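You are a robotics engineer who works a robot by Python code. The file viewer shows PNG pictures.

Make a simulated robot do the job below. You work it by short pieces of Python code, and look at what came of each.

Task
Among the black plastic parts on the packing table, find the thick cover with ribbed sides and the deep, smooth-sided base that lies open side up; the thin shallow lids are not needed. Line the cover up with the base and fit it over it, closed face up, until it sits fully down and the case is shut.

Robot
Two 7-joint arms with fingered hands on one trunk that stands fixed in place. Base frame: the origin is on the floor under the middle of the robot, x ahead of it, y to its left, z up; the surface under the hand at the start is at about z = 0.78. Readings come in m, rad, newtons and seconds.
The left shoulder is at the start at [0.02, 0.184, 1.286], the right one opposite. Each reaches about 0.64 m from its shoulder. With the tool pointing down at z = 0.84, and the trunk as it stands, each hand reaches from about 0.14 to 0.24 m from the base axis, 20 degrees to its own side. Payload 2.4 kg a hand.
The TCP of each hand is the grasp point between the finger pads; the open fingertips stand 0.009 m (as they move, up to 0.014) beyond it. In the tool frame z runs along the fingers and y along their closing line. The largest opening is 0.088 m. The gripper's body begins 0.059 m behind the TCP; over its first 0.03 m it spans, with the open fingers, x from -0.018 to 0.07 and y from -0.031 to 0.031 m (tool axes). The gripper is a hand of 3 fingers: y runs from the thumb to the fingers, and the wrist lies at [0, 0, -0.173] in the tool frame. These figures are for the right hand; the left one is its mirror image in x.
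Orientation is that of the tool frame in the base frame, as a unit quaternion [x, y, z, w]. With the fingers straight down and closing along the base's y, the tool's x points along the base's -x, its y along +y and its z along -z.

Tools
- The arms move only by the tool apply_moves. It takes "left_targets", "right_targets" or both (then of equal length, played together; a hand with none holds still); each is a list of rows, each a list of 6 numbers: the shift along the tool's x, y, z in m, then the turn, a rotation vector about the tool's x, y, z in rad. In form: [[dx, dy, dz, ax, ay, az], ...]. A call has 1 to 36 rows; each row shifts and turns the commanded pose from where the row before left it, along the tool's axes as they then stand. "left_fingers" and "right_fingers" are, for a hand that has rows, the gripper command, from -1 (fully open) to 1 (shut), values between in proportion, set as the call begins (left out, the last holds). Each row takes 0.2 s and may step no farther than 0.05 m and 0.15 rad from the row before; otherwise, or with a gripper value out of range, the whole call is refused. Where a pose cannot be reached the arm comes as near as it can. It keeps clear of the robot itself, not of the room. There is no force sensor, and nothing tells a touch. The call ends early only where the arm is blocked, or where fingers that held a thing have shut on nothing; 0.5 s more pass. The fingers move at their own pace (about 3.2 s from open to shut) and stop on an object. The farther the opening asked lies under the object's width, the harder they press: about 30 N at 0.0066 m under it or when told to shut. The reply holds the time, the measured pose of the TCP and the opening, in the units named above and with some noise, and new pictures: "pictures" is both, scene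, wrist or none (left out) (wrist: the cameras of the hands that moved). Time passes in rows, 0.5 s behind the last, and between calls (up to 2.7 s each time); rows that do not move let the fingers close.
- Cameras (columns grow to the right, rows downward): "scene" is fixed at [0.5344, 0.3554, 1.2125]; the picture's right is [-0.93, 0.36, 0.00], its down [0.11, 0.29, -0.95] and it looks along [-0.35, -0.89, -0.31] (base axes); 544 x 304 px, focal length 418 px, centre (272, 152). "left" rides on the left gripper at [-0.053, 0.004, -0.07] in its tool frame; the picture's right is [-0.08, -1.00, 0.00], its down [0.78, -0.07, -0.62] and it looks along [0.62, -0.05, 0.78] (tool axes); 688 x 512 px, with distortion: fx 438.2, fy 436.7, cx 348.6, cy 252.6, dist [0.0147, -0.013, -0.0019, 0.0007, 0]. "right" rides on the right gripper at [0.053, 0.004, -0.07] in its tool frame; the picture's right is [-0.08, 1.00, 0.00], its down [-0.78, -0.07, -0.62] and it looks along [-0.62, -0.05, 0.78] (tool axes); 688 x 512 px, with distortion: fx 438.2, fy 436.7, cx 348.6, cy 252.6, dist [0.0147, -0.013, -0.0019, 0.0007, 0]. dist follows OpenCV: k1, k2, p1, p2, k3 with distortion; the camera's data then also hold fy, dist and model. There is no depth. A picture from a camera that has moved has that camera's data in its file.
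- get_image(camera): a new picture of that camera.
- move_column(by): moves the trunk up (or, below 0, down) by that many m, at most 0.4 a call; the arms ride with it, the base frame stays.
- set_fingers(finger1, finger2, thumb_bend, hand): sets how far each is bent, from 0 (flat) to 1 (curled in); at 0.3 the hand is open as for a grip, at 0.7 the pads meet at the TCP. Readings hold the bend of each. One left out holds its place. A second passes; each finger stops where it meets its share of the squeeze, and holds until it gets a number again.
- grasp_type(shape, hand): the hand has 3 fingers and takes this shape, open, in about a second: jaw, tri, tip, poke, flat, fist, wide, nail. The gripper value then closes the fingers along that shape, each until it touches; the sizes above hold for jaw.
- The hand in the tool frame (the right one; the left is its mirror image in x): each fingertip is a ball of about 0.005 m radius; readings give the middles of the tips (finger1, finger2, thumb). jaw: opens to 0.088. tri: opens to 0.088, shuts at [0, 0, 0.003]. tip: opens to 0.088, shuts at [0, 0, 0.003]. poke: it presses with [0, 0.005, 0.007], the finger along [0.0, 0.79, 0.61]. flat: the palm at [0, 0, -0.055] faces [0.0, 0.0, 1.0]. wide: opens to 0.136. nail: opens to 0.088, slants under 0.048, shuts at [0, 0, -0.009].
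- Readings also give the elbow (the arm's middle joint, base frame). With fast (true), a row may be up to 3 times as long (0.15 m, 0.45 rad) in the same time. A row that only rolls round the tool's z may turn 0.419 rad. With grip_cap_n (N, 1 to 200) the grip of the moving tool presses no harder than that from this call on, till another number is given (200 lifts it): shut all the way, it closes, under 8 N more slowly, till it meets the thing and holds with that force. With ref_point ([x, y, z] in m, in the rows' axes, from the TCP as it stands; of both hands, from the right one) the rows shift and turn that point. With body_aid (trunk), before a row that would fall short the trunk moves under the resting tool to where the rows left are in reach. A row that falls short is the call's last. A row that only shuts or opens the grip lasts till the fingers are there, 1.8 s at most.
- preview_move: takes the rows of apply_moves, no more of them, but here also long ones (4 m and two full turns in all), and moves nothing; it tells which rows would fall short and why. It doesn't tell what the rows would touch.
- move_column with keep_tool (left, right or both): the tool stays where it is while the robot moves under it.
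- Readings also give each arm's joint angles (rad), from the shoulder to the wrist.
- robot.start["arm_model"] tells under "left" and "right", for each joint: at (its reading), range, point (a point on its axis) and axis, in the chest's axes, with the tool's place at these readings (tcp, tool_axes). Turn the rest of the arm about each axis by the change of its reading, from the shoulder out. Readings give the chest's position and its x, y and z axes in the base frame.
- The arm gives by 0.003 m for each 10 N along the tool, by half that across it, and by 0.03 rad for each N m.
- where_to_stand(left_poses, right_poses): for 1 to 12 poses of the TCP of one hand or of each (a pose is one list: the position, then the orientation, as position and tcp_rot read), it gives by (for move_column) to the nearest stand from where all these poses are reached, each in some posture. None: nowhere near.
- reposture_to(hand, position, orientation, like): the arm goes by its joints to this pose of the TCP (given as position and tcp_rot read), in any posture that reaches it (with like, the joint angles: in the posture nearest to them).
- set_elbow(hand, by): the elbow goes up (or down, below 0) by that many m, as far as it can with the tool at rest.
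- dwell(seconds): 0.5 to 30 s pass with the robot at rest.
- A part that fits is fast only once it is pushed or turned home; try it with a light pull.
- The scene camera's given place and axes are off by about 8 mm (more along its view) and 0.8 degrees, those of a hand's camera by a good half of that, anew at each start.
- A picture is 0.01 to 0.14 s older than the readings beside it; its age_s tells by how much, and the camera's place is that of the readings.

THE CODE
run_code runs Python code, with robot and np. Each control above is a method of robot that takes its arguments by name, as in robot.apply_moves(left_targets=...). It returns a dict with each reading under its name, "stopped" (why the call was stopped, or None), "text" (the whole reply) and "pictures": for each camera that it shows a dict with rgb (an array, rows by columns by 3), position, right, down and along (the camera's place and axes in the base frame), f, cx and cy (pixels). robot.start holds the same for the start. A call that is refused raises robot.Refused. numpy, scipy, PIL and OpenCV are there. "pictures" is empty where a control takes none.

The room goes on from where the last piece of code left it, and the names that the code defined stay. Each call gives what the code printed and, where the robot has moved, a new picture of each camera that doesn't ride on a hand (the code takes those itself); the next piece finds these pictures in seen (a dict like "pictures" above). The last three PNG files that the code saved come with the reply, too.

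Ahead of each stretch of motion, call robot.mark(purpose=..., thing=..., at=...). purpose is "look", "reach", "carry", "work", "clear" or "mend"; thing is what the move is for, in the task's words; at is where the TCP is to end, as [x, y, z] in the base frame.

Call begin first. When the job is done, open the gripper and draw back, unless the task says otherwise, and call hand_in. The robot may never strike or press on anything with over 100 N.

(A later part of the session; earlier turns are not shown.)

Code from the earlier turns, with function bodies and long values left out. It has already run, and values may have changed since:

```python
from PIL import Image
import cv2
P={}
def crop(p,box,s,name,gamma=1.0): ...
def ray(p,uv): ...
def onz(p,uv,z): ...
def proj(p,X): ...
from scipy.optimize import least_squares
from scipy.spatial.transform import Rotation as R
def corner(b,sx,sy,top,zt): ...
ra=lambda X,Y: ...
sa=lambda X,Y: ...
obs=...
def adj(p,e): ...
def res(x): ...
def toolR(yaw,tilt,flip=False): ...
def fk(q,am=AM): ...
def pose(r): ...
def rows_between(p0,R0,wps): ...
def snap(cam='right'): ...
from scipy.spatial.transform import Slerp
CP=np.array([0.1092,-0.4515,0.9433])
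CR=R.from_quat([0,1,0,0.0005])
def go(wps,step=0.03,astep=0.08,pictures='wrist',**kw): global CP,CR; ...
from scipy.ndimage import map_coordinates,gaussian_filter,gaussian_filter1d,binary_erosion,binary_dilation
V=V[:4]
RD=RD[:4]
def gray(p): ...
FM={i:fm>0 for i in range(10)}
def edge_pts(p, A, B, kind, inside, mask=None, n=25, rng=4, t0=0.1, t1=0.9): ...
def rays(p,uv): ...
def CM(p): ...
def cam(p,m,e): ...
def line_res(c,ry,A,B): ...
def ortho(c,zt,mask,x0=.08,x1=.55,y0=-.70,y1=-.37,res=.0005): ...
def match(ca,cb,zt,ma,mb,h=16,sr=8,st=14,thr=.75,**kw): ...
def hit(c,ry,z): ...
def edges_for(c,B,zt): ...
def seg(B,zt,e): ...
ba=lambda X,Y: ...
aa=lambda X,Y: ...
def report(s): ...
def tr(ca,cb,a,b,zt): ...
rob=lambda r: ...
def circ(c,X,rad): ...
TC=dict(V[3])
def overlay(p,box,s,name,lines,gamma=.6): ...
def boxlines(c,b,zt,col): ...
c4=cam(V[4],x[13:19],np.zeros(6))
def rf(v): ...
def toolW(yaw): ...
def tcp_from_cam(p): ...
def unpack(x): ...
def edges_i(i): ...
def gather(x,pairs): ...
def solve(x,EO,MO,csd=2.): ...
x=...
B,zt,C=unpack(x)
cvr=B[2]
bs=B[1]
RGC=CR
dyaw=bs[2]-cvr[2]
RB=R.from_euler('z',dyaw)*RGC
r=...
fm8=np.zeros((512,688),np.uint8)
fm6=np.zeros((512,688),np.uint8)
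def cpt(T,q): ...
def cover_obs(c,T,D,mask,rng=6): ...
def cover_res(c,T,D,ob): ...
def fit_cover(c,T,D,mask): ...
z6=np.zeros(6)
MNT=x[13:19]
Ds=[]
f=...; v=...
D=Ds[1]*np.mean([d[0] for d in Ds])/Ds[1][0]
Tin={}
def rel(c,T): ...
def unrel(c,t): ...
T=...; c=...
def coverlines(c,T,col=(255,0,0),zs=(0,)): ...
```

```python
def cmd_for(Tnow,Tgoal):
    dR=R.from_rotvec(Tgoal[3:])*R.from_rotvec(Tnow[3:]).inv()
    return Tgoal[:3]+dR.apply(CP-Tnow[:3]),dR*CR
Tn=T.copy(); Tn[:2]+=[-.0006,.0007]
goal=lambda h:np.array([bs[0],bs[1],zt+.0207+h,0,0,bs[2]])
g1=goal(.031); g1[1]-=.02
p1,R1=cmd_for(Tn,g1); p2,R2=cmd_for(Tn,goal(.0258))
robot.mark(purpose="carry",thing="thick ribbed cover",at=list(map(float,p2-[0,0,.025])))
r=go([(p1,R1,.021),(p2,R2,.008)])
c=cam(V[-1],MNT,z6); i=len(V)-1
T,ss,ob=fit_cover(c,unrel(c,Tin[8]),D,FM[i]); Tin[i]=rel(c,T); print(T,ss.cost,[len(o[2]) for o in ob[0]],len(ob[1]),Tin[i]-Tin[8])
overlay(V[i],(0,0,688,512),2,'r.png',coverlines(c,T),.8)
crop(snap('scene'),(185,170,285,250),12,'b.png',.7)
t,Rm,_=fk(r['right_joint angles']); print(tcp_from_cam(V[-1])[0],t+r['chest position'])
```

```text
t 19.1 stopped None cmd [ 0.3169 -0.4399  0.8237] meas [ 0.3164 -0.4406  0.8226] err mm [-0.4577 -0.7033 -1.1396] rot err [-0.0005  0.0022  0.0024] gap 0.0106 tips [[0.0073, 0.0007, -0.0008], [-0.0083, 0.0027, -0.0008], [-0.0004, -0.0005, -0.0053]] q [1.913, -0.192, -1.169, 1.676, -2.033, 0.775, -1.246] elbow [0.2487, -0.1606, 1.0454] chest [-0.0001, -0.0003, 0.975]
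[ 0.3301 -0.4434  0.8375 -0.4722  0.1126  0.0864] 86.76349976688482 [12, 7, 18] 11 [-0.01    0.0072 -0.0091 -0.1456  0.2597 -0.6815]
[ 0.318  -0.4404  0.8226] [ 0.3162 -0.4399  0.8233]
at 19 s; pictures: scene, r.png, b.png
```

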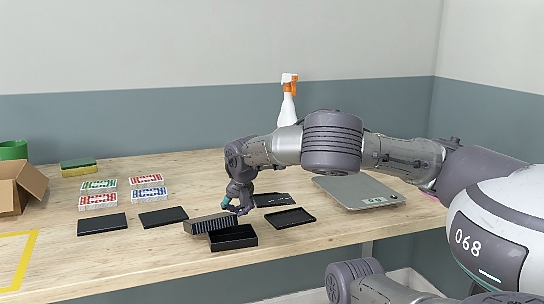

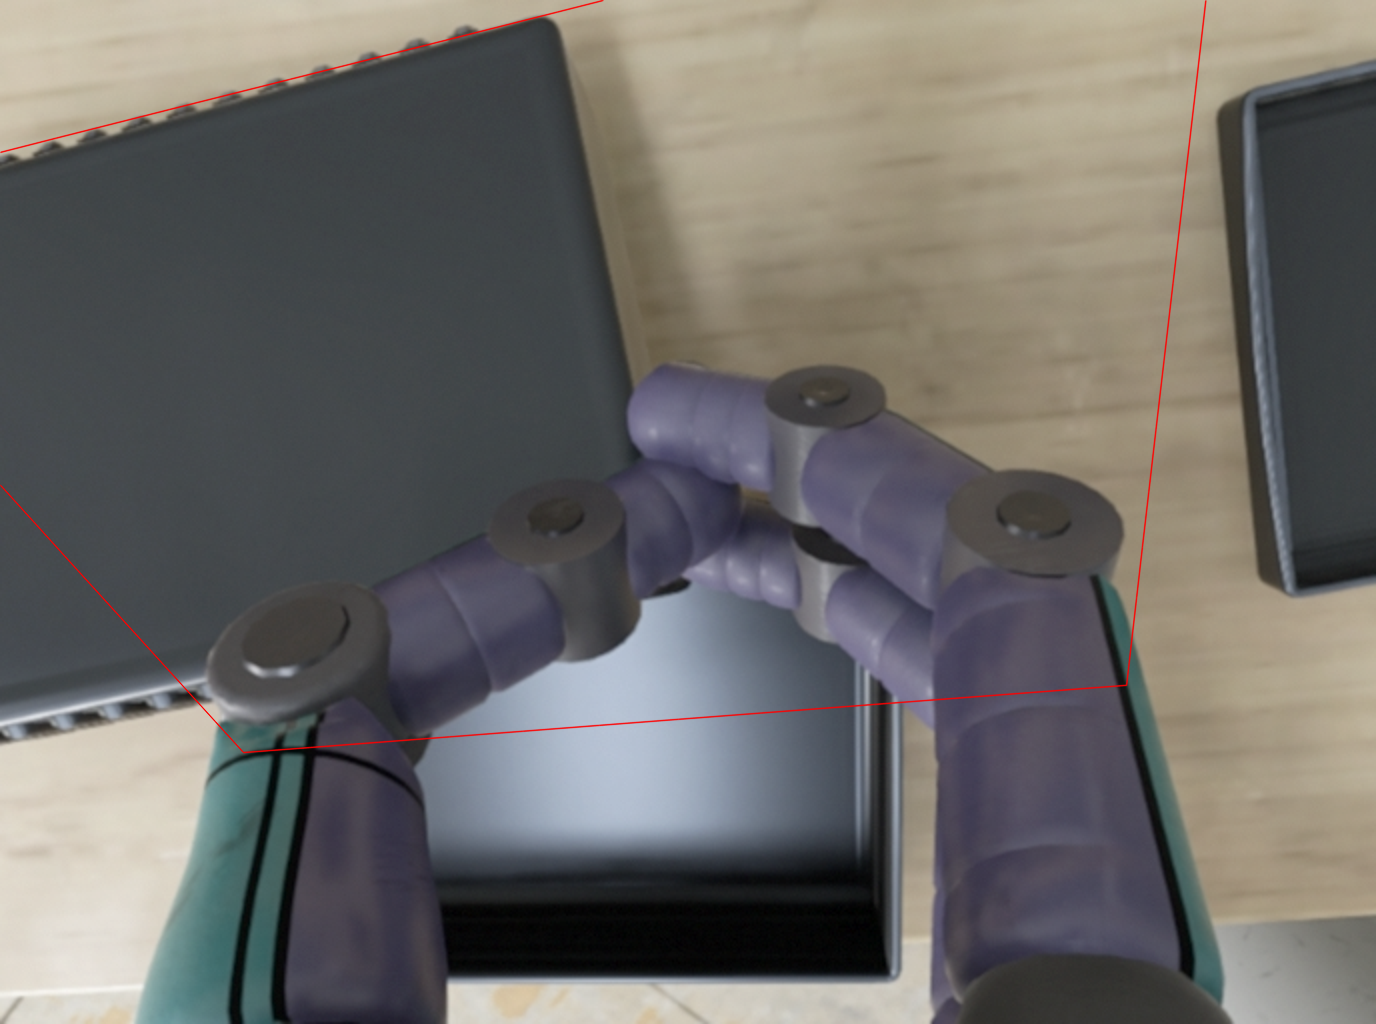

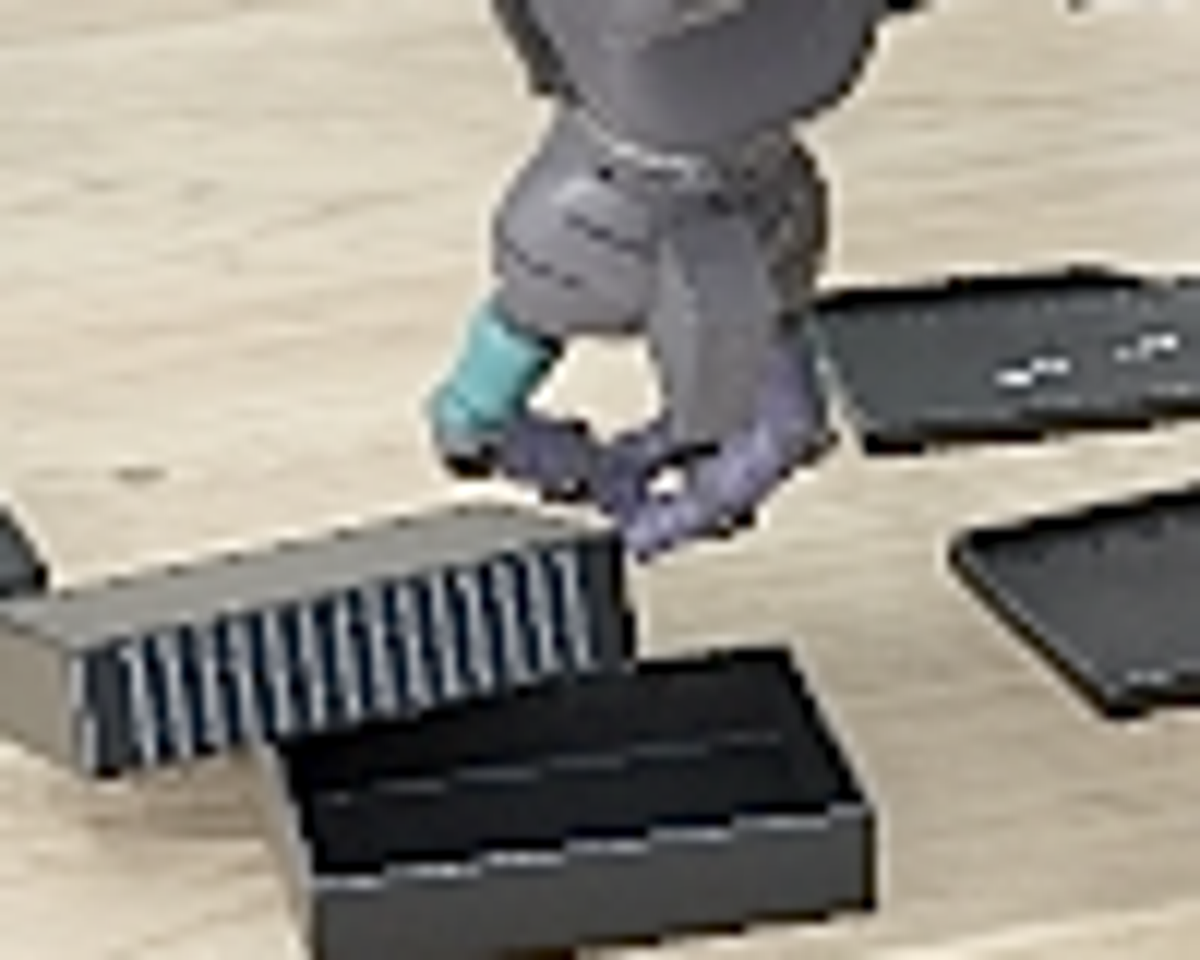

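```python
p=snap(); sc=snap('scene'); V.append(p); RD.append(None)
print(p['position'],V[-2]['position'])
crop(p,(0,0,688,512),2,'r.png',.7)
crop(sc,(165,185,285,265),12,'b.png',.7)
```

```text
[ 0.3126 -0.4565  0.9088] [ 0.3126 -0.4565  0.9088]
at 19 s; pictures: r.png, b.png
```

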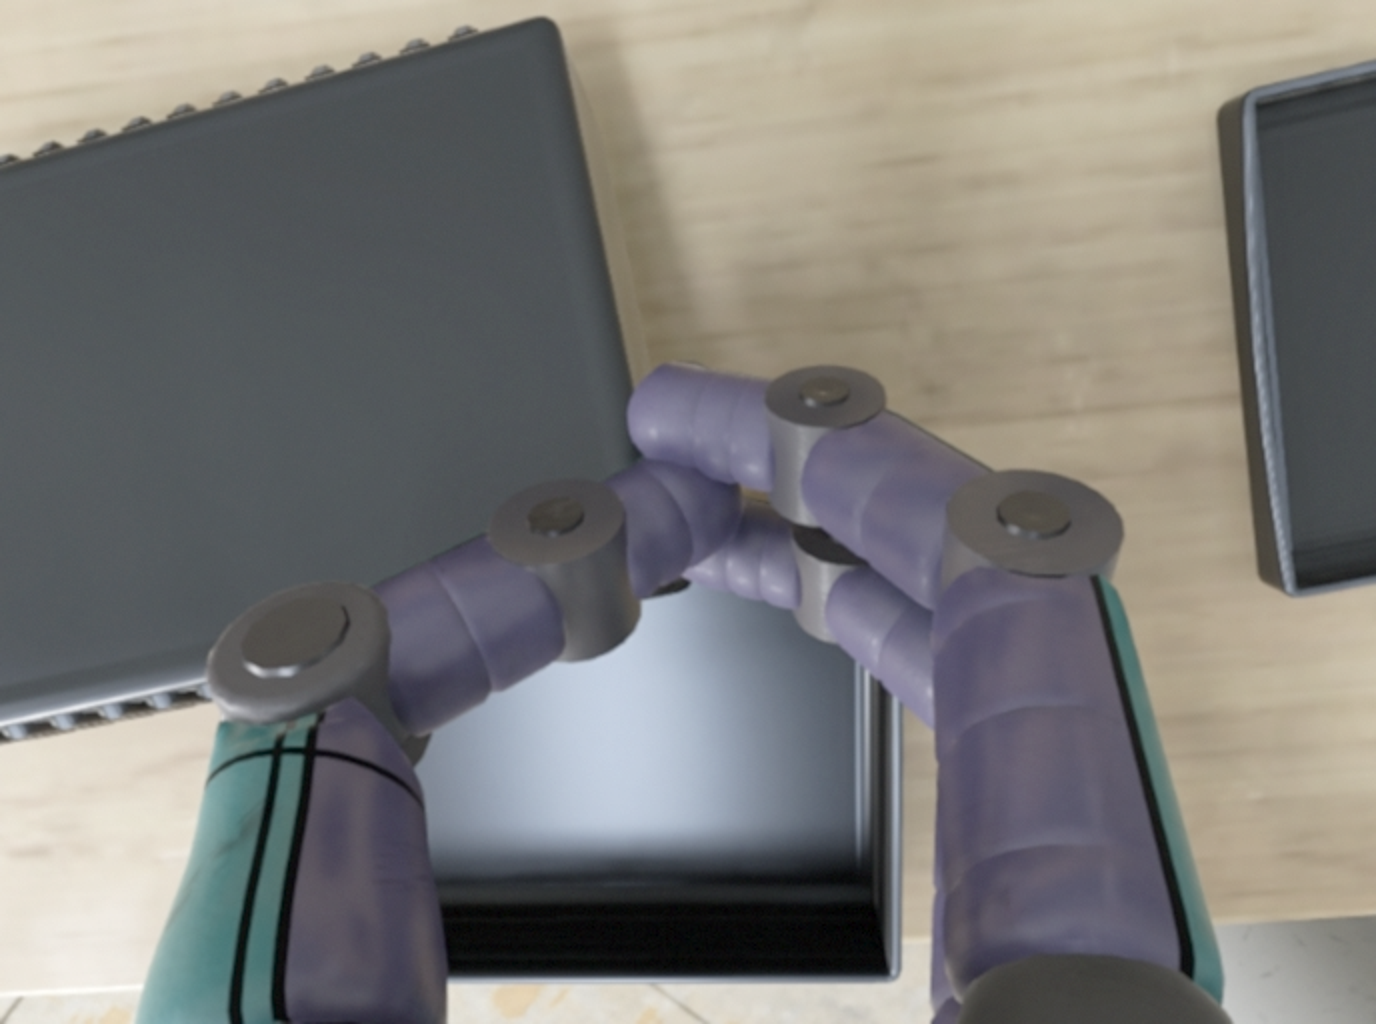

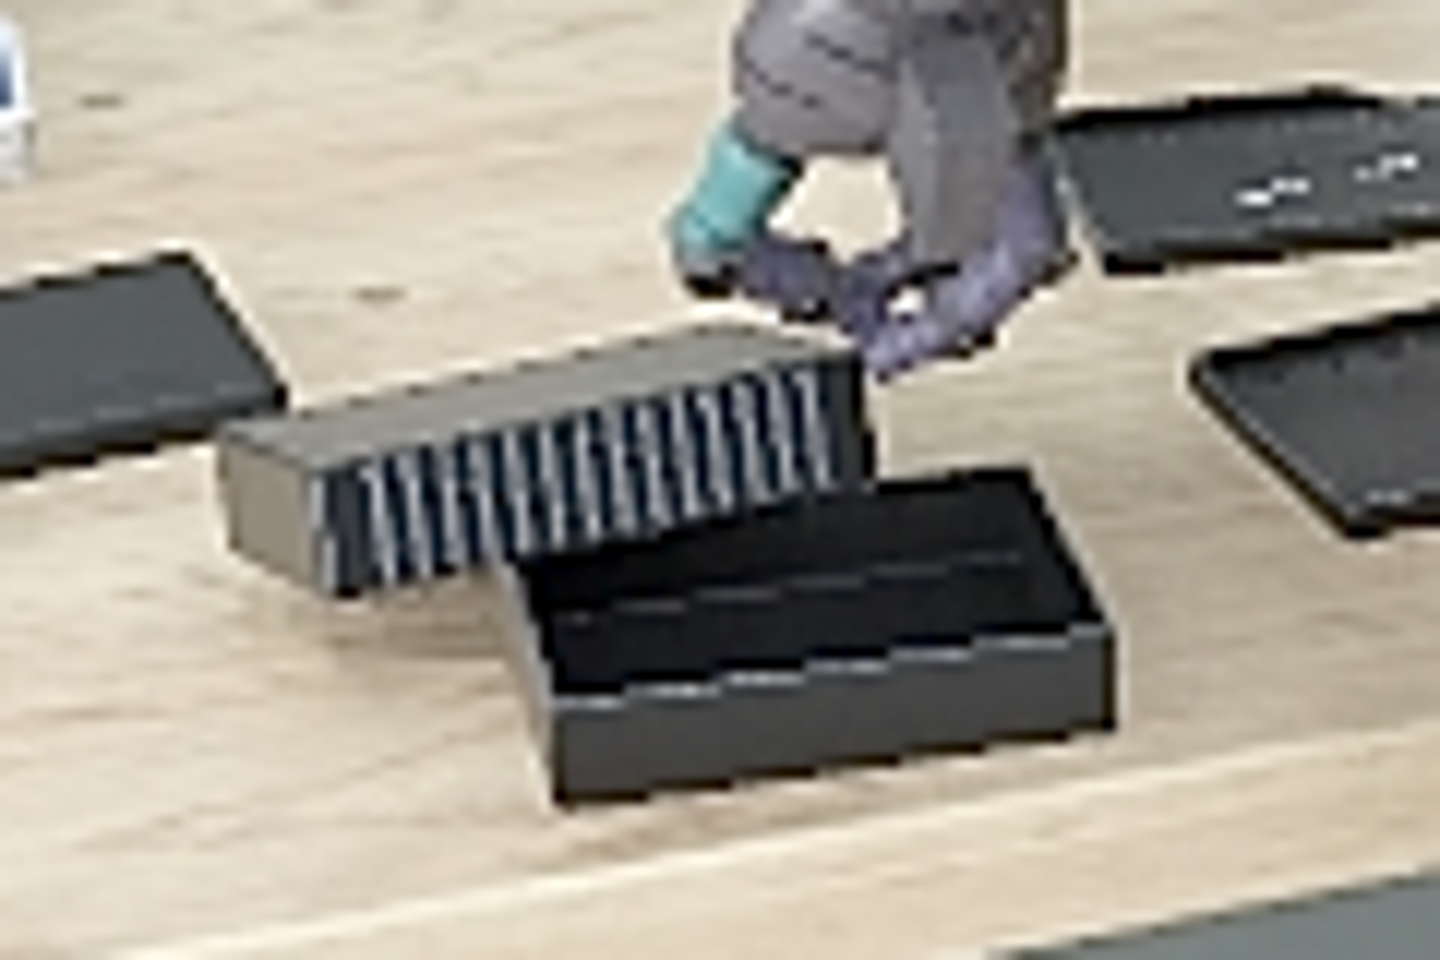

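```python
Bc0=np.array(B[0]); Bc0[3:]=[.1003,.0682,.0222]; Bb0=np.array(B[1]); Bb0[3:]=[.094,.0627,.0203]
def rf(e):
    c=adj(P['scene'],e)
    r=[(proj(c,corner([Bc0,Bb0][b],sx,sy,t,zt))[0]-uv)/0.4 for cn,b,sx,sy,t,uv in obs if cn=='scene']
    return np.concatenate(r+[e[:3]/.006,e[3:]/.01])
ss=least_squares(rf,z6,x_scale=.001); ES=ss.x; print(ES,ss.cost); SC=adj(sc,ES)
sb=lambda X,Y:(165+X/12-.5,185+Y/12-.5); w2=lambda X,Y:(X/2-.5,Y/2-.5)
c=cam(p,MNT,z6)
def cc(T,sx,sy,top): return cpt(T,[sx*.0502,sy*.0341,.001 if top else -.0207])
def rf(v):
    T=v[:6]; b=np.r_[v[6:9],Bb0[3:]]
    r=[(proj(SC,cc(T,*k))[0]-sb(*u))/.5 for k,u in [((1,-1,1),(215,430)),((-1,-1,1),(725,322)),((-1,1,1),(862,352)),((1,1,1),(312,470)),((1,-1,0),(230,550)),((1,1,0),(330,600)),((-1,1,0),(878,487))]]
    r+=[(proj(SC,corner(b,*k,zt))[0]-sb(*u))/.5 for k,u in [((1,-1,1),(505,560)),((-1,-1,1),(1025,467)),((-1,1,1),(1118,620)),((1,1,1),(550,700)),((1,1,0),(555,808)),((-1,1,0),(1117,728))]]
    r+=[line_res(c,rays(c,[w2(*u) for u in us]),cc(T,*a),cc(T,*b_))/2 for a,b_,us in [((-1,-1,1),(1,-1,1),[(0,178),(500,27)]),((-1,-1,1),(-1,1,1),[(566,60),(628,360)]),((-1,1,1),(1,1,1),[(0,728),(200,678)])]]
    r+=[line_res(c,rays(c,[w2(*u) for u in us]),corner(b,*a,zt),corner(b,*b_,zt))/1 for a,b_,us in [((-1,1,1),(1,1,1),[(450,983),(890,982)]),((-1,-1,1),(-1,1,1),[(902,700),(902,970)])]]
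    return np.concatenate(r)
ss=least_squares(rf,np.r_[.36,-.47,.81,.2,.1,.1,.325,-.41,-.1],x_scale=.001); print(ss.x,ss.cost)
TL=ss.x[:6]; bs=np.r_[ss.x[6:],Bb0[3:]]
for sx in(-1,1):
    for sy in(-1,1): print(sx,sy,cc(TL,sx,sy,0),cc(TL,sx,sy,1),corner(bs,sx,sy,1,zt))
print('table edge',onz(c,w2(0,992),zt),onz(c,w2(1370,915),zt))
print('lid',[onz(c4,u,zt+.007) for u in [(284,298),(431,285),(429,364),(322,370)]])
overlay(p,(0,0,688,512),2,'r.png',coverlines(c,TL,zs=(0,-.0207))+boxlines(c,bs,zt,(0,255,0)),.7)
overlay(sc,(165,185,285,265),12,'b.png',coverlines(SC,TL,zs=(0,-.0207))+boxlines(SC,bs,zt,(0,255,0)),.7)
print(RD[-3]['text']); print(RD[-2]['text'])
```

```text
[ 0.0007  0.0003  0.006  -0.0004  0.0134  0.0161] 7.269014663859573
[ 0.374  -0.4542  0.8094  0.3249  0.0212  0.1359  0.3415 -0.3932 -0.0596] 32.4881179350252
-1 -1 [ 0.3279 -0.4865  0.7788] [ 0.3288 -0.4934  0.7994] [ 0.2927 -0.4217  0.8001]
-1 1 [ 0.319  -0.4225  0.8006] [ 0.3199 -0.4294  0.8212] [ 0.2964 -0.3591  0.8001]
1 -1 [ 0.4273 -0.4728  0.7789] [ 0.4282 -0.4797  0.7995] [ 0.3865 -0.4273  0.8001]
1 1 [ 0.4185 -0.4088  0.8007] [ 0.4194 -0.4157  0.8213] [ 0.3903 -0.3647  0.8001]
table edge [ 0.4566 -0.3502  0.7798] [ 0.2176 -0.3492  0.7798]
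lid [array([ 0.4147, -0.5862,  0.7868]), array([ 0.4066, -0.5194,  0.7868]), array([ 0.5086, -0.5058,  0.7868]), array([ 0.5137, -0.5746,  0.7868])]
time: 17.2
left_position: [0.2734, -0.0398, 0.7254]
left_tcp_rot: [0.0, 1.0, 0.0, 0.0]
left_finger_gap: 0.0881
left_shape: jaw
left_bend: [0.3, 0.3, 0.3]
left_fingertips: [[-0.0078, 0.0492, 0.0026], [0.0081, 0.0489, 0.0031], [-0.0009, -0.0502, 0.0031]]
left_joint angles: [1.581, 0.047, 1.25, 1.681, 1.545, 1.25, 0.066]
left_elbow: [0.2581, 0.1714, 0.9685]
right_position: [0.3205, -0.5418, 0.8302]
right_tcp_rot: [-0.676, 0.687, -0.187, -0.189]
right_finger_gap: 0.0918
right_shape: wide
right_bend: [0.27, 0.25, 0.31]
right_fingertips: [[0.0081, 0.0512, 0.0023], [-0.0077, 0.0538, -0.0001], [0.0002, -0.0572, -0.0005]]
right_joint angles: [1.815, 0.169, -1.257, 1.244, -2.1, 0.806, -1.227]
right_elbow: [0.2489, -0.2508, 1.0226]
right joints allow a turn about the tool's z of: [4.189, -2.094]
trunk travel left (down, up): [-0.189, 0.641]
chest position: [0.0, -0.0005, 0.975]
chest axes: [[1.0, 0.0, -0.0003], [0.0, 1.0, 0.0002], [0.0003, -0.0002, 1.0]]
time: 19.1
left_position: [0.2734, -0.0396, 0.7255]
left_tcp_rot: [0.0, 1.0, 0.0, 0.0]
left_finger_gap: 0.0881
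left_shape: jaw
left_bend: [0.3, 0.3, 0.3]
left_fingertips: [[-0.0078, 0.0492, 0.0026], [0.0081, 0.0489, 0.0031], [-0.0009, -0.0502, 0.0031]]
left_joint angles: [1.581, 0.047, 1.25, 1.681, 1.545, 1.251, 0.066]
left_elbow: [0.2581, 0.1714, 0.9685]
right_position: [0.3164, -0.4406, 0.8226]
right_tcp_rot: [-0.678, 0.699, -0.163, -0.162]
right_finger_gap: 0.0106
right_shape: wide
right_bend: [0.74, 0.74, 0.68]
right_fingertips: [[0.0073, 0.0007, -0.0008], [-0.0083, 0.0027, -0.0008], [-0.0004, -0.0005, -0.0053]]
right_joint angles: [1.913, -0.192, -1.169, 1.676, -2.033, 0.775, -1.246]
right_elbow: [0.2487, -0.1606, 1.0454]
right joints allow a turn about the tool's z of: [4.363, -2.269]
trunk travel left (down, up): [-0.189, 0.641]
chest position: [-0.0001, -0.0003, 0.975]
chest axes: [[1.0, 0.0001, -0.0002], [-0.0001, 1.0, 0.0001], [0.0002, -0.0001, 1.0]]
at 19 s; pictures: r.png, b.png
```

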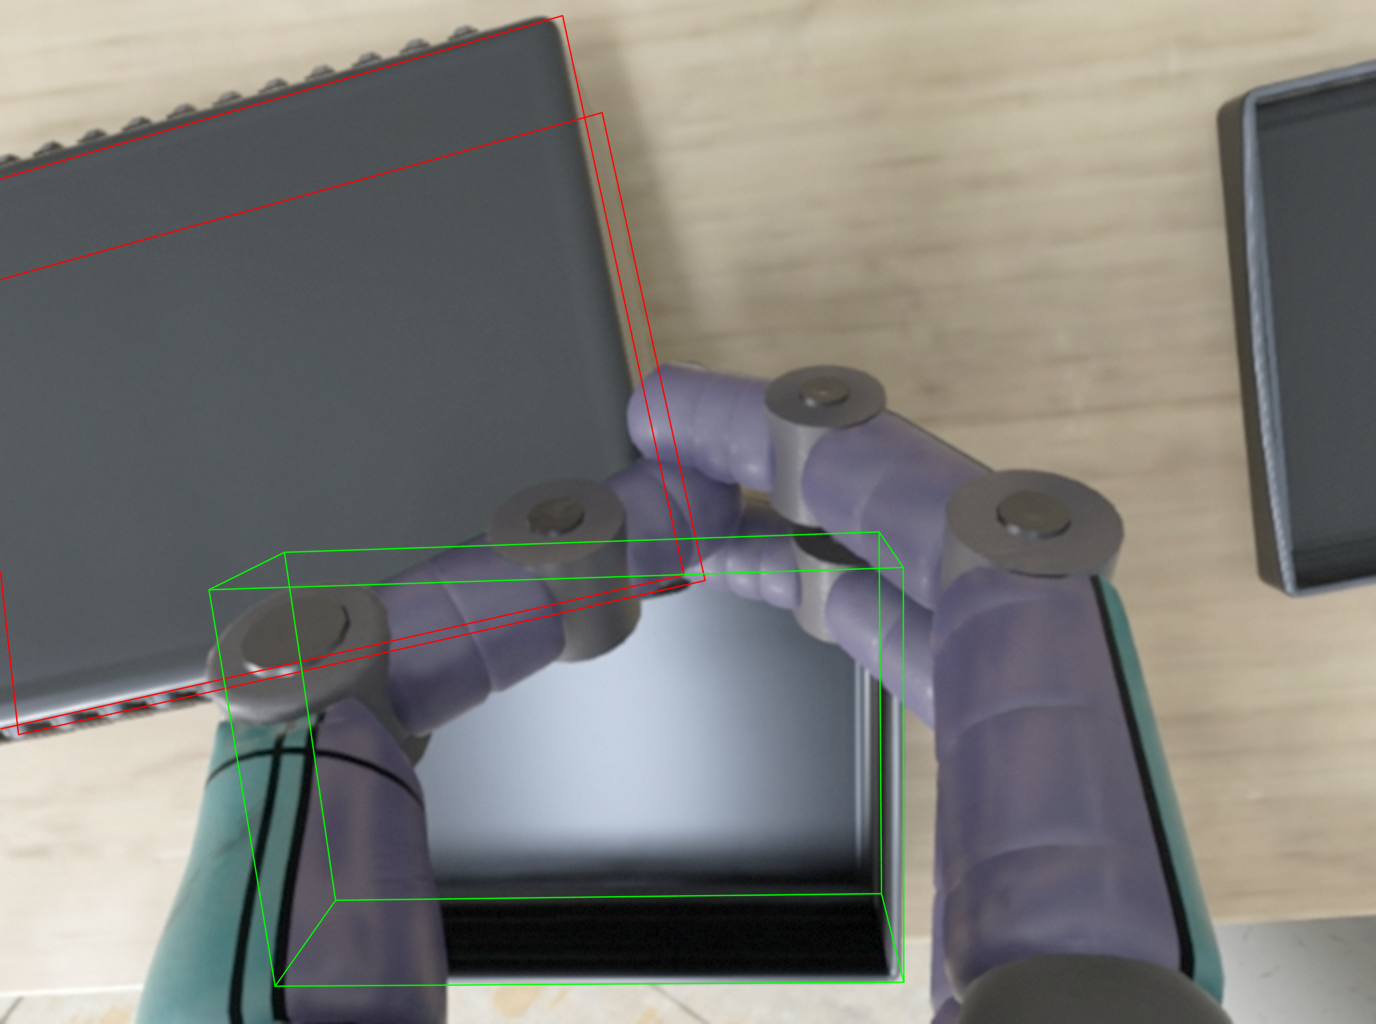

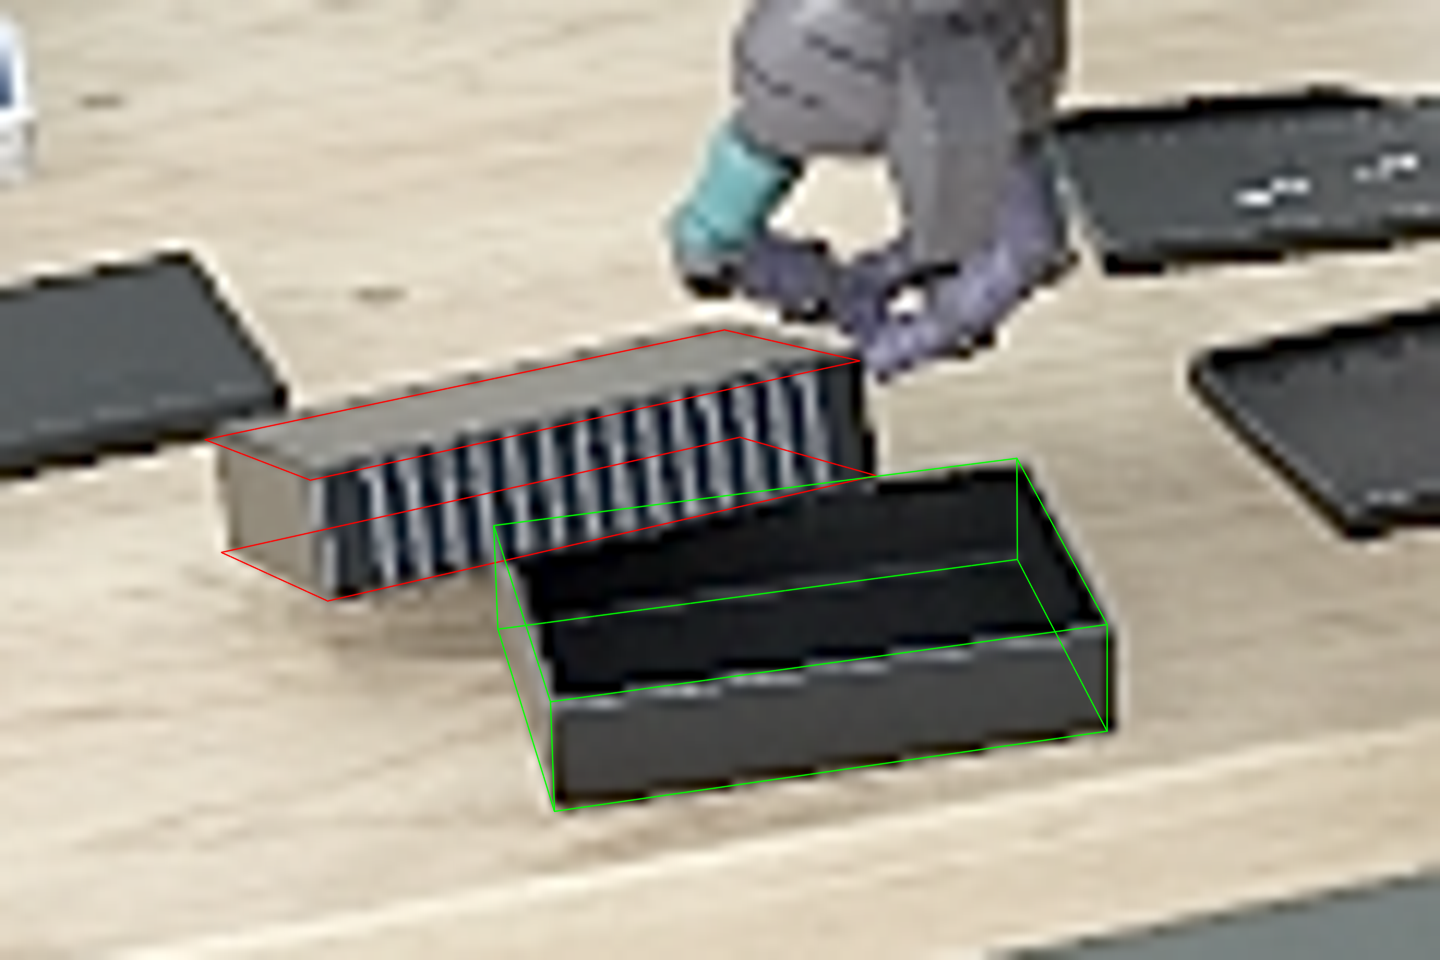

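```python
tc=cam(TC,MNT,z6)
def onx(uv,xx):
    d=ray(tc,uv); return (tc['position']+d*(xx-tc['position'][0])/d[0])[1:]*1e3
for nm,dj,mj,tip,xx in [('jaw open thumb',(85,261),(70,344),RD[3]['right_fingertips'][2],.0075),('wide grip thumb',(36,277),(37,362),RD[7]['right_fingertips'][2],.0075),('wide lifted thumb',(40,277),(36,362),RD[8]['right_fingertips'][2],.0075),('shut thumb',(277,258),(148,319),RD[9]['right_fingertips'][2],.0075),
   ('jaw open f1',(616,190),(632,275),RD[3]['right_fingertips'][0],.0155),('wide grip f1',(648,196),(664,286),RD[7]['right_fingertips'][0],.0155),('wide lifted f1',(642,194),(656,284),RD[8]['right_fingertips'][0],.0155),('shut f1',(412,195),(517,258),RD[9]['right_fingertips'][0],.0155)]:
    a=onx(dj,xx); b=onx(mj,xx+.001); t=np.array(tip[1:])*1e3; sg=-1 if 'thumb' in nm else 1
    print(nm,b,a,t,'outward slant distal',np.degrees(np.arctan2(sg*(t-a)[0],(t-a)[1])).round(1),'mid',np.degrees(np.arctan2(sg*(a-b)[0],(a-b)[1])).round(1),np.linalg.norm(t-a).round(1))
```

```text
jaw open thumb [-37.3106 -33.0815] [-45.6529 -12.47  ] [-49.8   2.9] outward slant distal 15.1 mid 22.0 15.9
wide grip thumb [-40.4322 -36.0088] [-52.628  -16.1998] [-55.7  -1.7] outward slant distal 12.0 mid 31.6 14.8
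wide lifted thumb [-40.5787 -35.9997] [-51.8651 -16.2702] [-57.2  -0.5] outward slant distal 18.7 mid 29.8 16.6
shut thumb [-27.5817 -29.0483] [-10.4486 -15.2203] [-0.5 -5.3] outward slant distal -45.1 mid -51.1 14.0
jaw open f1 [ 36.0176 -34.564 ] [ 44.0228 -14.0557] [49.3  4.2] outward slant distal 16.1 mid 21.3 19.0
wide grip f1 [ 38.4686 -36.7246] [ 47.5889 -16.3997] [52.5  1.4] outward slant distal 15.4 mid 24.2 18.5
wide lifted f1 [ 37.8067 -36.3208] [ 47.0592 -15.7291] [51.2  2.3] outward slant distal 12.9 mid 24.2 18.5
shut f1 [ 24.0906 -30.0628] [ 12.9668 -10.9992] [ 0.7 -0.8] outward slant distal -50.3 mid -30.3 16.0
at 19 s; pictures: none, as the robot has not moved
```

```python
T3=np.radians(14)
def grasp_pose(T,h=.0105,off=-.0115):
    Rt=R.from_rotvec(T[3:])*toolR(0,T3)
    return cpt(T,[off,0,-.0207+h])-Rt.apply([0,0,.0065]),Rt
G,RG=grasp_pose(TL); nrm=R.from_rotvec(TL[3:]).apply([0,0,1])
PG=G+.038*nrm+[-.008,0,0]
sl=Slerp([0,1],R.concatenate([CR,RG]))
U=CP+[-.004,0,.03]
wps=[(CP+[-.002,0,.013],CR),(U,CR)]+[(U+(PG-U)*k+np.sin(np.pi*k)*np.array([-.004,.004,.012]),sl(k)) for k in np.linspace(0,1,13)[1:]]
for p_,R_ in wps+[(G,RG)]:
    tips=p_+R_.apply([[.008,.049,.004],[-.008,.049,.004],[0,-.05,.004],[0,0,.008]])
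    print(round(np.linalg.norm(p_+R_.apply([0,0,-.173])-[.0203,-.1845,.9758]),4),tips[:,2],(tips-TL[:3])@nrm)
pv=robot.preview_move(right_targets=rows_between(CP,CR,wps+[(G,RG)]))['text']; print(pv,G,(CR.inv()*RG).magnitude())
```

```text
0.3453 [0.8362 0.8291 0.8337 0.8296] [0.0186 0.0073 0.0191 0.0132]
0.3448 [0.8532 0.8461 0.8507 0.8466] [0.0346 0.0234 0.0352 0.0292]
0.3584 [0.854  0.8478 0.8534 0.8485] [0.0339 0.0236 0.04   0.0313]
0.3715 [0.8549 0.8499 0.8555 0.8502] [0.0334 0.0242 0.0443 0.0333]
0.3839 [0.8559 0.8519 0.8568 0.8515] [0.033  0.025  0.0477 0.0349]
0.3956 [0.8567 0.8538 0.8571 0.8523] [0.0326 0.0259 0.0501 0.0361]
0.4065 [0.8573 0.8555 0.8563 0.8524] [0.0321 0.0268 0.0515 0.0367]
0.4164 [0.8575 0.8567 0.8543 0.8517] [0.0316 0.0276 0.0516 0.0367]
0.4255 [0.8573 0.8575 0.8512 0.8503] [0.0309 0.0284 0.0505 0.0361]
0.4335 [0.8567 0.8578 0.8469 0.8482] [0.0302 0.029  0.0482 0.0349]
0.4405 [0.8557 0.8576 0.8417 0.8453] [0.0294 0.0296 0.0449 0.0332]
0.4465 [0.8545 0.8571 0.8357 0.842 ] [0.0287 0.0302 0.0406 0.031 ]
0.4513 [0.8532 0.8564 0.829  0.8382] [0.0282 0.0309 0.0355 0.0286]
0.455 [0.8518 0.8555 0.822  0.8343] [0.0279 0.0318 0.0299 0.026 ]
0.4498 [0.8158 0.8195 0.786  0.7983] [-0.0097 -0.0058 -0.0078 -0.0117]
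every row is in reach
right fingertips at the last pose, as now bent (base frame): [[0.353, -0.455, 0.805], [0.368, -0.452, 0.809], [0.36, -0.457, 0.81]] [ 0.3609 -0.4548  0.8057] 1.66930659844758
at 19 s; pictures: scene
```

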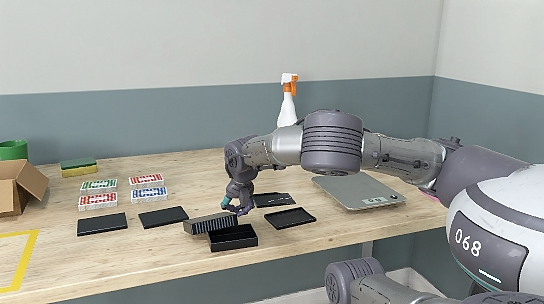

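```python
robot.mark(purpose="mend",thing="thick ribbed cover",at=list(map(float,G)))
r=go(wps,astep=.149,right_fingers=-0.25,pictures='none')
r=robot.grasp_type(shape='jaw',hand='right'); print(r['right_fingertips'],r['right_bend'],r['right_finger_gap'],r['right_position'])
p=snap(); V.append(p); RD.append(r); sc=snap('scene'); c=cam(p,MNT,z6)
overlay(p,(0,0,688,512),2,'r.png',coverlines(c,TL,zs=(0,-.0207))+boxlines(c,bs,zt,(0,255,0)),.7)
overlay(sc,(165,165,285,265),10,'b.png',coverlines(SC,TL,zs=(0,-.0207))+boxlines(SC,bs,zt,(0,255,0)),.7)
print(tcp_from_cam(p)[0])
```

```text
t 22.3 stopped None cmd [ 0.3546 -0.4668  0.8417] meas [ 0.3547 -0.4668  0.8419] err mm [0.1485 0.0042 0.2064] rot err [ 0.005   0.0058 -0.0033] gap 0.0857 tips [[0.0077, 0.0474, 0.004], [-0.0084, 0.0471, 0.0035], [0.0006, -0.0492, 0.0041]] q [1.84, 0.604, -1.119, 0.583, -1.862, 1.67, 0.382] elbow [0.1988, -0.3382, 1.0107] chest [-0.0001, -0.0005, 0.975]
[[0.0073, 0.0506, 0.0042], [-0.0079, 0.0485, 0.004], [-0.0001, -0.0504, 0.0033]] [0.29, 0.3, 0.3] 0.0879 [0.3548, -0.4666, 0.8421]
[ 0.3547 -0.466   0.8398]
at 23 s; pictures: scene, r.png, b.png
```

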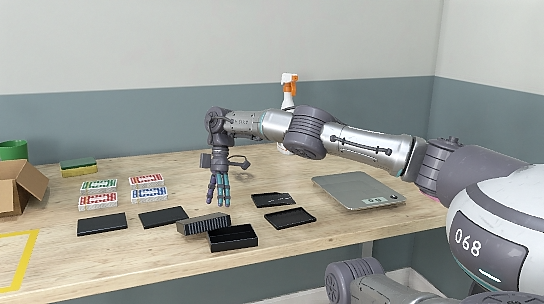

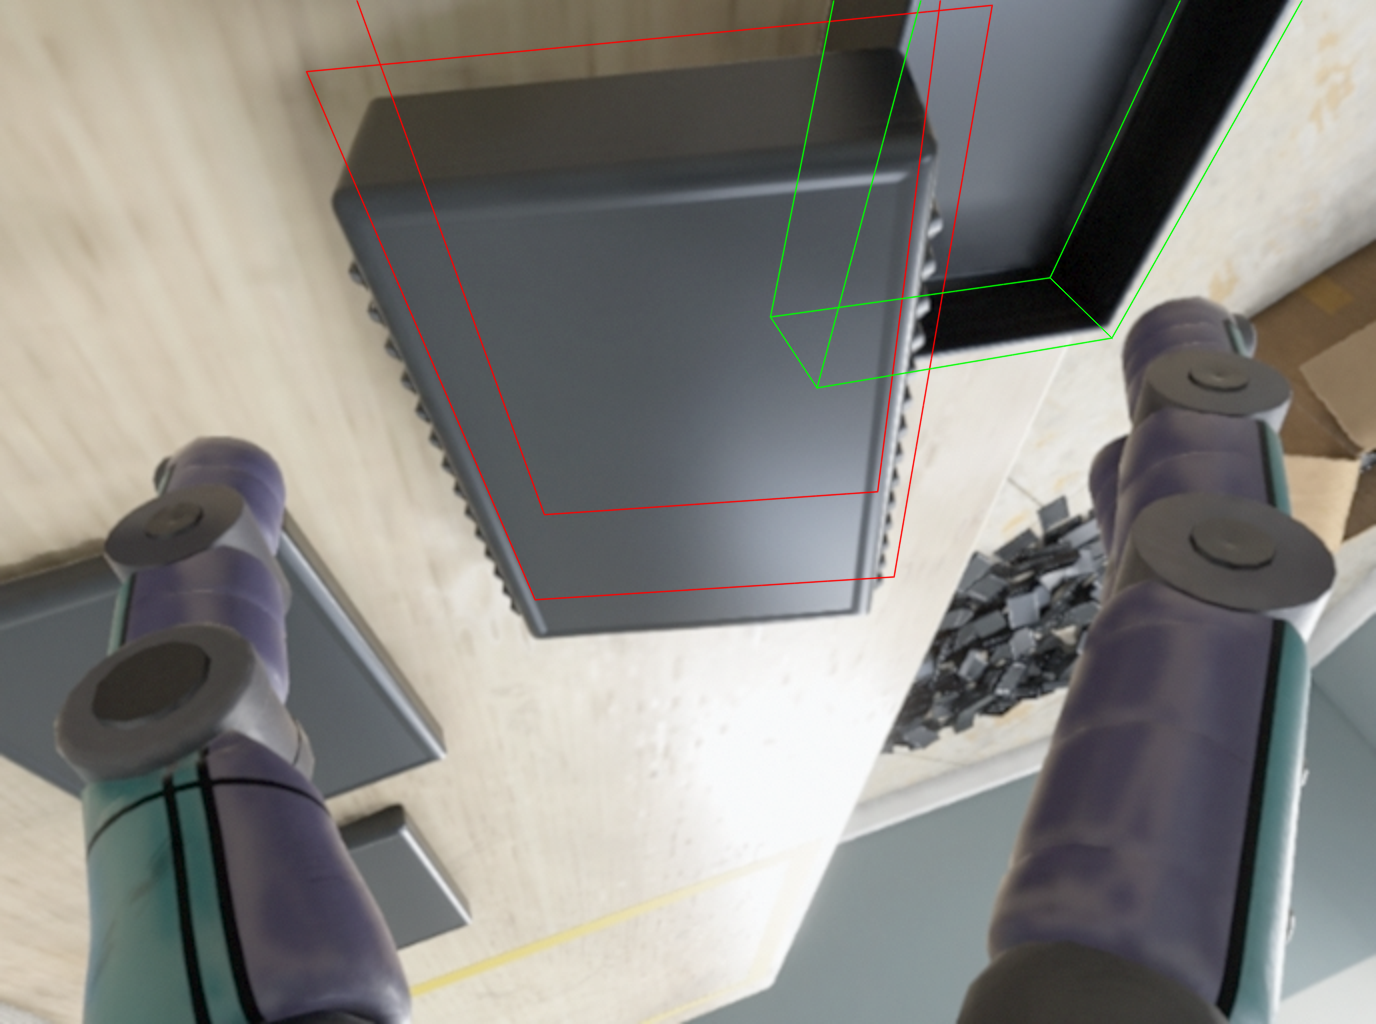

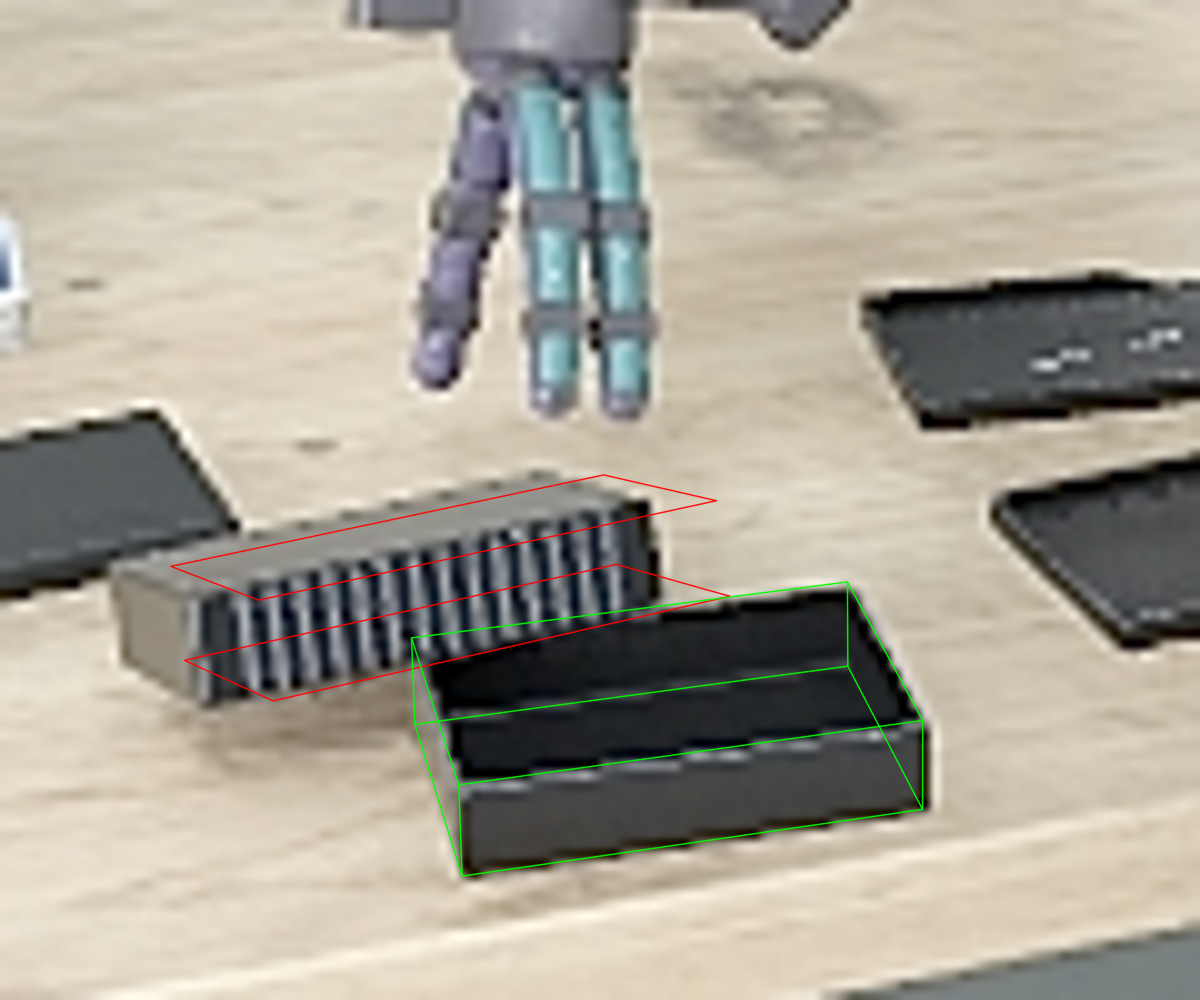

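```python
# cover frame: origin 20.7 mm over the open edge.  Q = L,W,H,r
def cyl(e,Q):
    L,W,H,r=Q; z0=-.0207; k,a,b=e
    if k=='tx': return np.array([a*(L/2-r),-W/2,z0+H-r]),np.array([a*(L/2-r),W/2,z0+H-r]),r
    if k=='ty': return np.array([-L/2,a*(W/2-r),z0+H-r]),np.array([L/2,a*(W/2-r),z0+H-r]),r
    if k=='v': return np.array([a*(L/2-r),b*(W/2-r),z0]),np.array([a*(L/2-r),b*(W/2-r),z0+H]),r
    if k=='bx': return np.array([a*(L/2-.0004),-W/2,z0+.0004]),np.array([a*(L/2-.0004),W/2,z0+.0004]),.0004
def sil(c,T,e,Q):
    A,Bb,r=cyl(e,Q); A,Bb=cpt(T,A),cpt(T,Bb)
    n=np.cross(A-c['position'],Bb-A); n/=np.linalg.norm(n)
    if n@(A-cpt(T,[0,0,-.01]))<0: n=-n
    return A+n*r,Bb+n*r
def cobs(c,T,Q,EL,mask,rng):
    O=[]
    for e,t0,t1,n in EL:
        pts=edge_pts(c,*sil(c,T,e,Q),'sil',cpt(T,[0,0,-.01]),mask,n=n,rng=rng,t0=t0,t1=t1)
        if len(pts)>1: O.append((e,rays(c,pts)))
    return O
def cres(c,T,Q,O): return np.concatenate([rob(line_res(c,ry,*sil(c,T,e,Q))/.4)/np.sqrt(max(1,len(ry)/4)) for e,ry in O])
ENDS=lambda s_:[(('ty',s_,0),.025,.06,4),(('ty',s_,0),.93,.975,4)]
ELS={3:[(('bx',-1,0),.08,.92,20),(('tx',1,0),.08,.8,20),(('v',-1,-1),.15,.8,8),(('v',-1,1),.1,.5,4)]+ENDS(-1),
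 5:[(('tx',1,0),.08,.92,20),(('tx',-1,0),.08,.92,20)]+ENDS(-1)+ENDS(1),
 6:[(('tx',1,0),.08,.6,20),(('tx',-1,0),.1,.85,20)]+ENDS(-1)+ENDS(1),
 11:[(('bx',-1,0),.06,.6,20),(('tx',1,0),.08,.92,20),(('v',-1,-1),.15,.8,8),(('v',-1,1),.15,.7,8)]+ENDS(-1)+ENDS(1)[1:]}
FM[11]=FM[0]; print(len(V))
c=cam(V[11],MNT,z6)
man=[(('bx',-1,0),[(390,97),(880,48)]),(('tx',1,0),[(550,636),(860,613)]),(('v',-1,-1),[(368,108),(335,190)]),(('v',-1,1),[(905,60),(933,135)]),(('ty',-1,0),[(342,230),(526,625)]),(('ty',1,0),[(872,605)])]
O=[(e,rays(c,[w2(*u) for u in us])) for e,us in man]
Q=np.array([.1003,.0682,.0222,.002])
T=least_squares(lambda t:cres(c,t,Q,O),TL+[.014,0,0,0,0,0],x_scale=.001).x; print(T)
flat=lambda v:np.r_[v[0],v[1],zt+.0207,0,0,v[2]]
v=np.r_[Q,T,B[0][:3],B[2][:3],np.zeros(6)]
def un(v): return {3:(C[3],flat(v[10:13])),5:(cam(V[5],MNT,np.r_[v[16:19],0,0,0]),flat(v[13:16])),6:(cam(V[6],MNT,np.r_[v[19:22],0,0,0]),flat(v[13:16])),11:(c,v[4:10])}
for it in range(2):
    OO={i:cobs(c_,T_,v[:4],ELS[i],FM[i],3.5) for i,(c_,T_) in un(v).items()}
    ss=least_squares(lambda v:np.concatenate([cres(c_,T_,v[:4],OO[i]) for i,(c_,T_) in un(v).items()]+[v[16:22]/.0005,[(v[3]-.002)/.001]]),v,x_scale=.001); v=ss.x
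print(v,ss.cost,np.sqrt(np.diag(np.linalg.inv(ss.jac.T@ss.jac)))[:10]*1e3)
Q=v[:4]; TL=v[4:10]
for i,(c_,T_) in un(v).items(): print(i,[(e,round(float(line_res(c_,ry,*sil(c_,T_,e,Q)).mean()),2)) for e,ry in OO[i]])
for sx in(-1,1):
    for sy in(-1,1): print(sx,sy,cc(TL,sx,sy,0))
overlay(p,(0,0,688,512),2,'r.png',[(proj(c,np.linspace(*sil(c,TL,e[0],Q),10)),(255,0,0)) for e in ELS[11]],.7)
```

```text
12
[ 0.3867 -0.4558  0.8087  0.3112  0.0248  0.1366]
[ 0.1001  0.068   0.0226  0.0021  0.3864 -0.4559  0.8091  0.3106  0.0248  0.1338  0.3298 -0.5574  0.073   0.3332 -0.6117  0.075   0.0001 -0.0001
 -0.0003 -0.0001  0.0001 -0.0004] 23.44118139450969 [0.4    0.2695 0.1952 0.4028 0.192  0.0971 0.2263 4.4396 2.0059 0.8113]
3 [(('bx', -1, 0), -0.03), (('tx', 1, 0), -0.16), (('v', -1, -1), -0.11), (('v', -1, 1), -0.83), (('ty', -1, 0), 0.08), (('ty', -1, 0), 0.03)]
5 [(('tx', 1, 0), -0.39), (('tx', -1, 0), -0.04), (('ty', -1, 0), -0.01), (('ty', -1, 0), -0.02), (('ty', 1, 0), 0.07), (('ty', 1, 0), -0.04)]
6 [(('tx', 1, 0), 0.05), (('tx', -1, 0), -0.0), (('ty', -1, 0), 0.0)]
11 [(('bx', -1, 0), 0.04), (('tx', 1, 0), -0.08), (('v', -1, -1), 0.04), (('v', -1, 1), 0.0), (('ty', -1, 0), -0.03), (('ty', -1, 0), 0.02), (('ty', 1, 0), -0.03)]
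-1 -1 [ 0.3401 -0.4886  0.7791]
-1 1 [ 0.3314 -0.4242  0.8   ]
1 -1 [ 0.4395 -0.475   0.7787]
1 1 [ 0.4309 -0.4107  0.7996]
at 23 s; pictures: r.png
```

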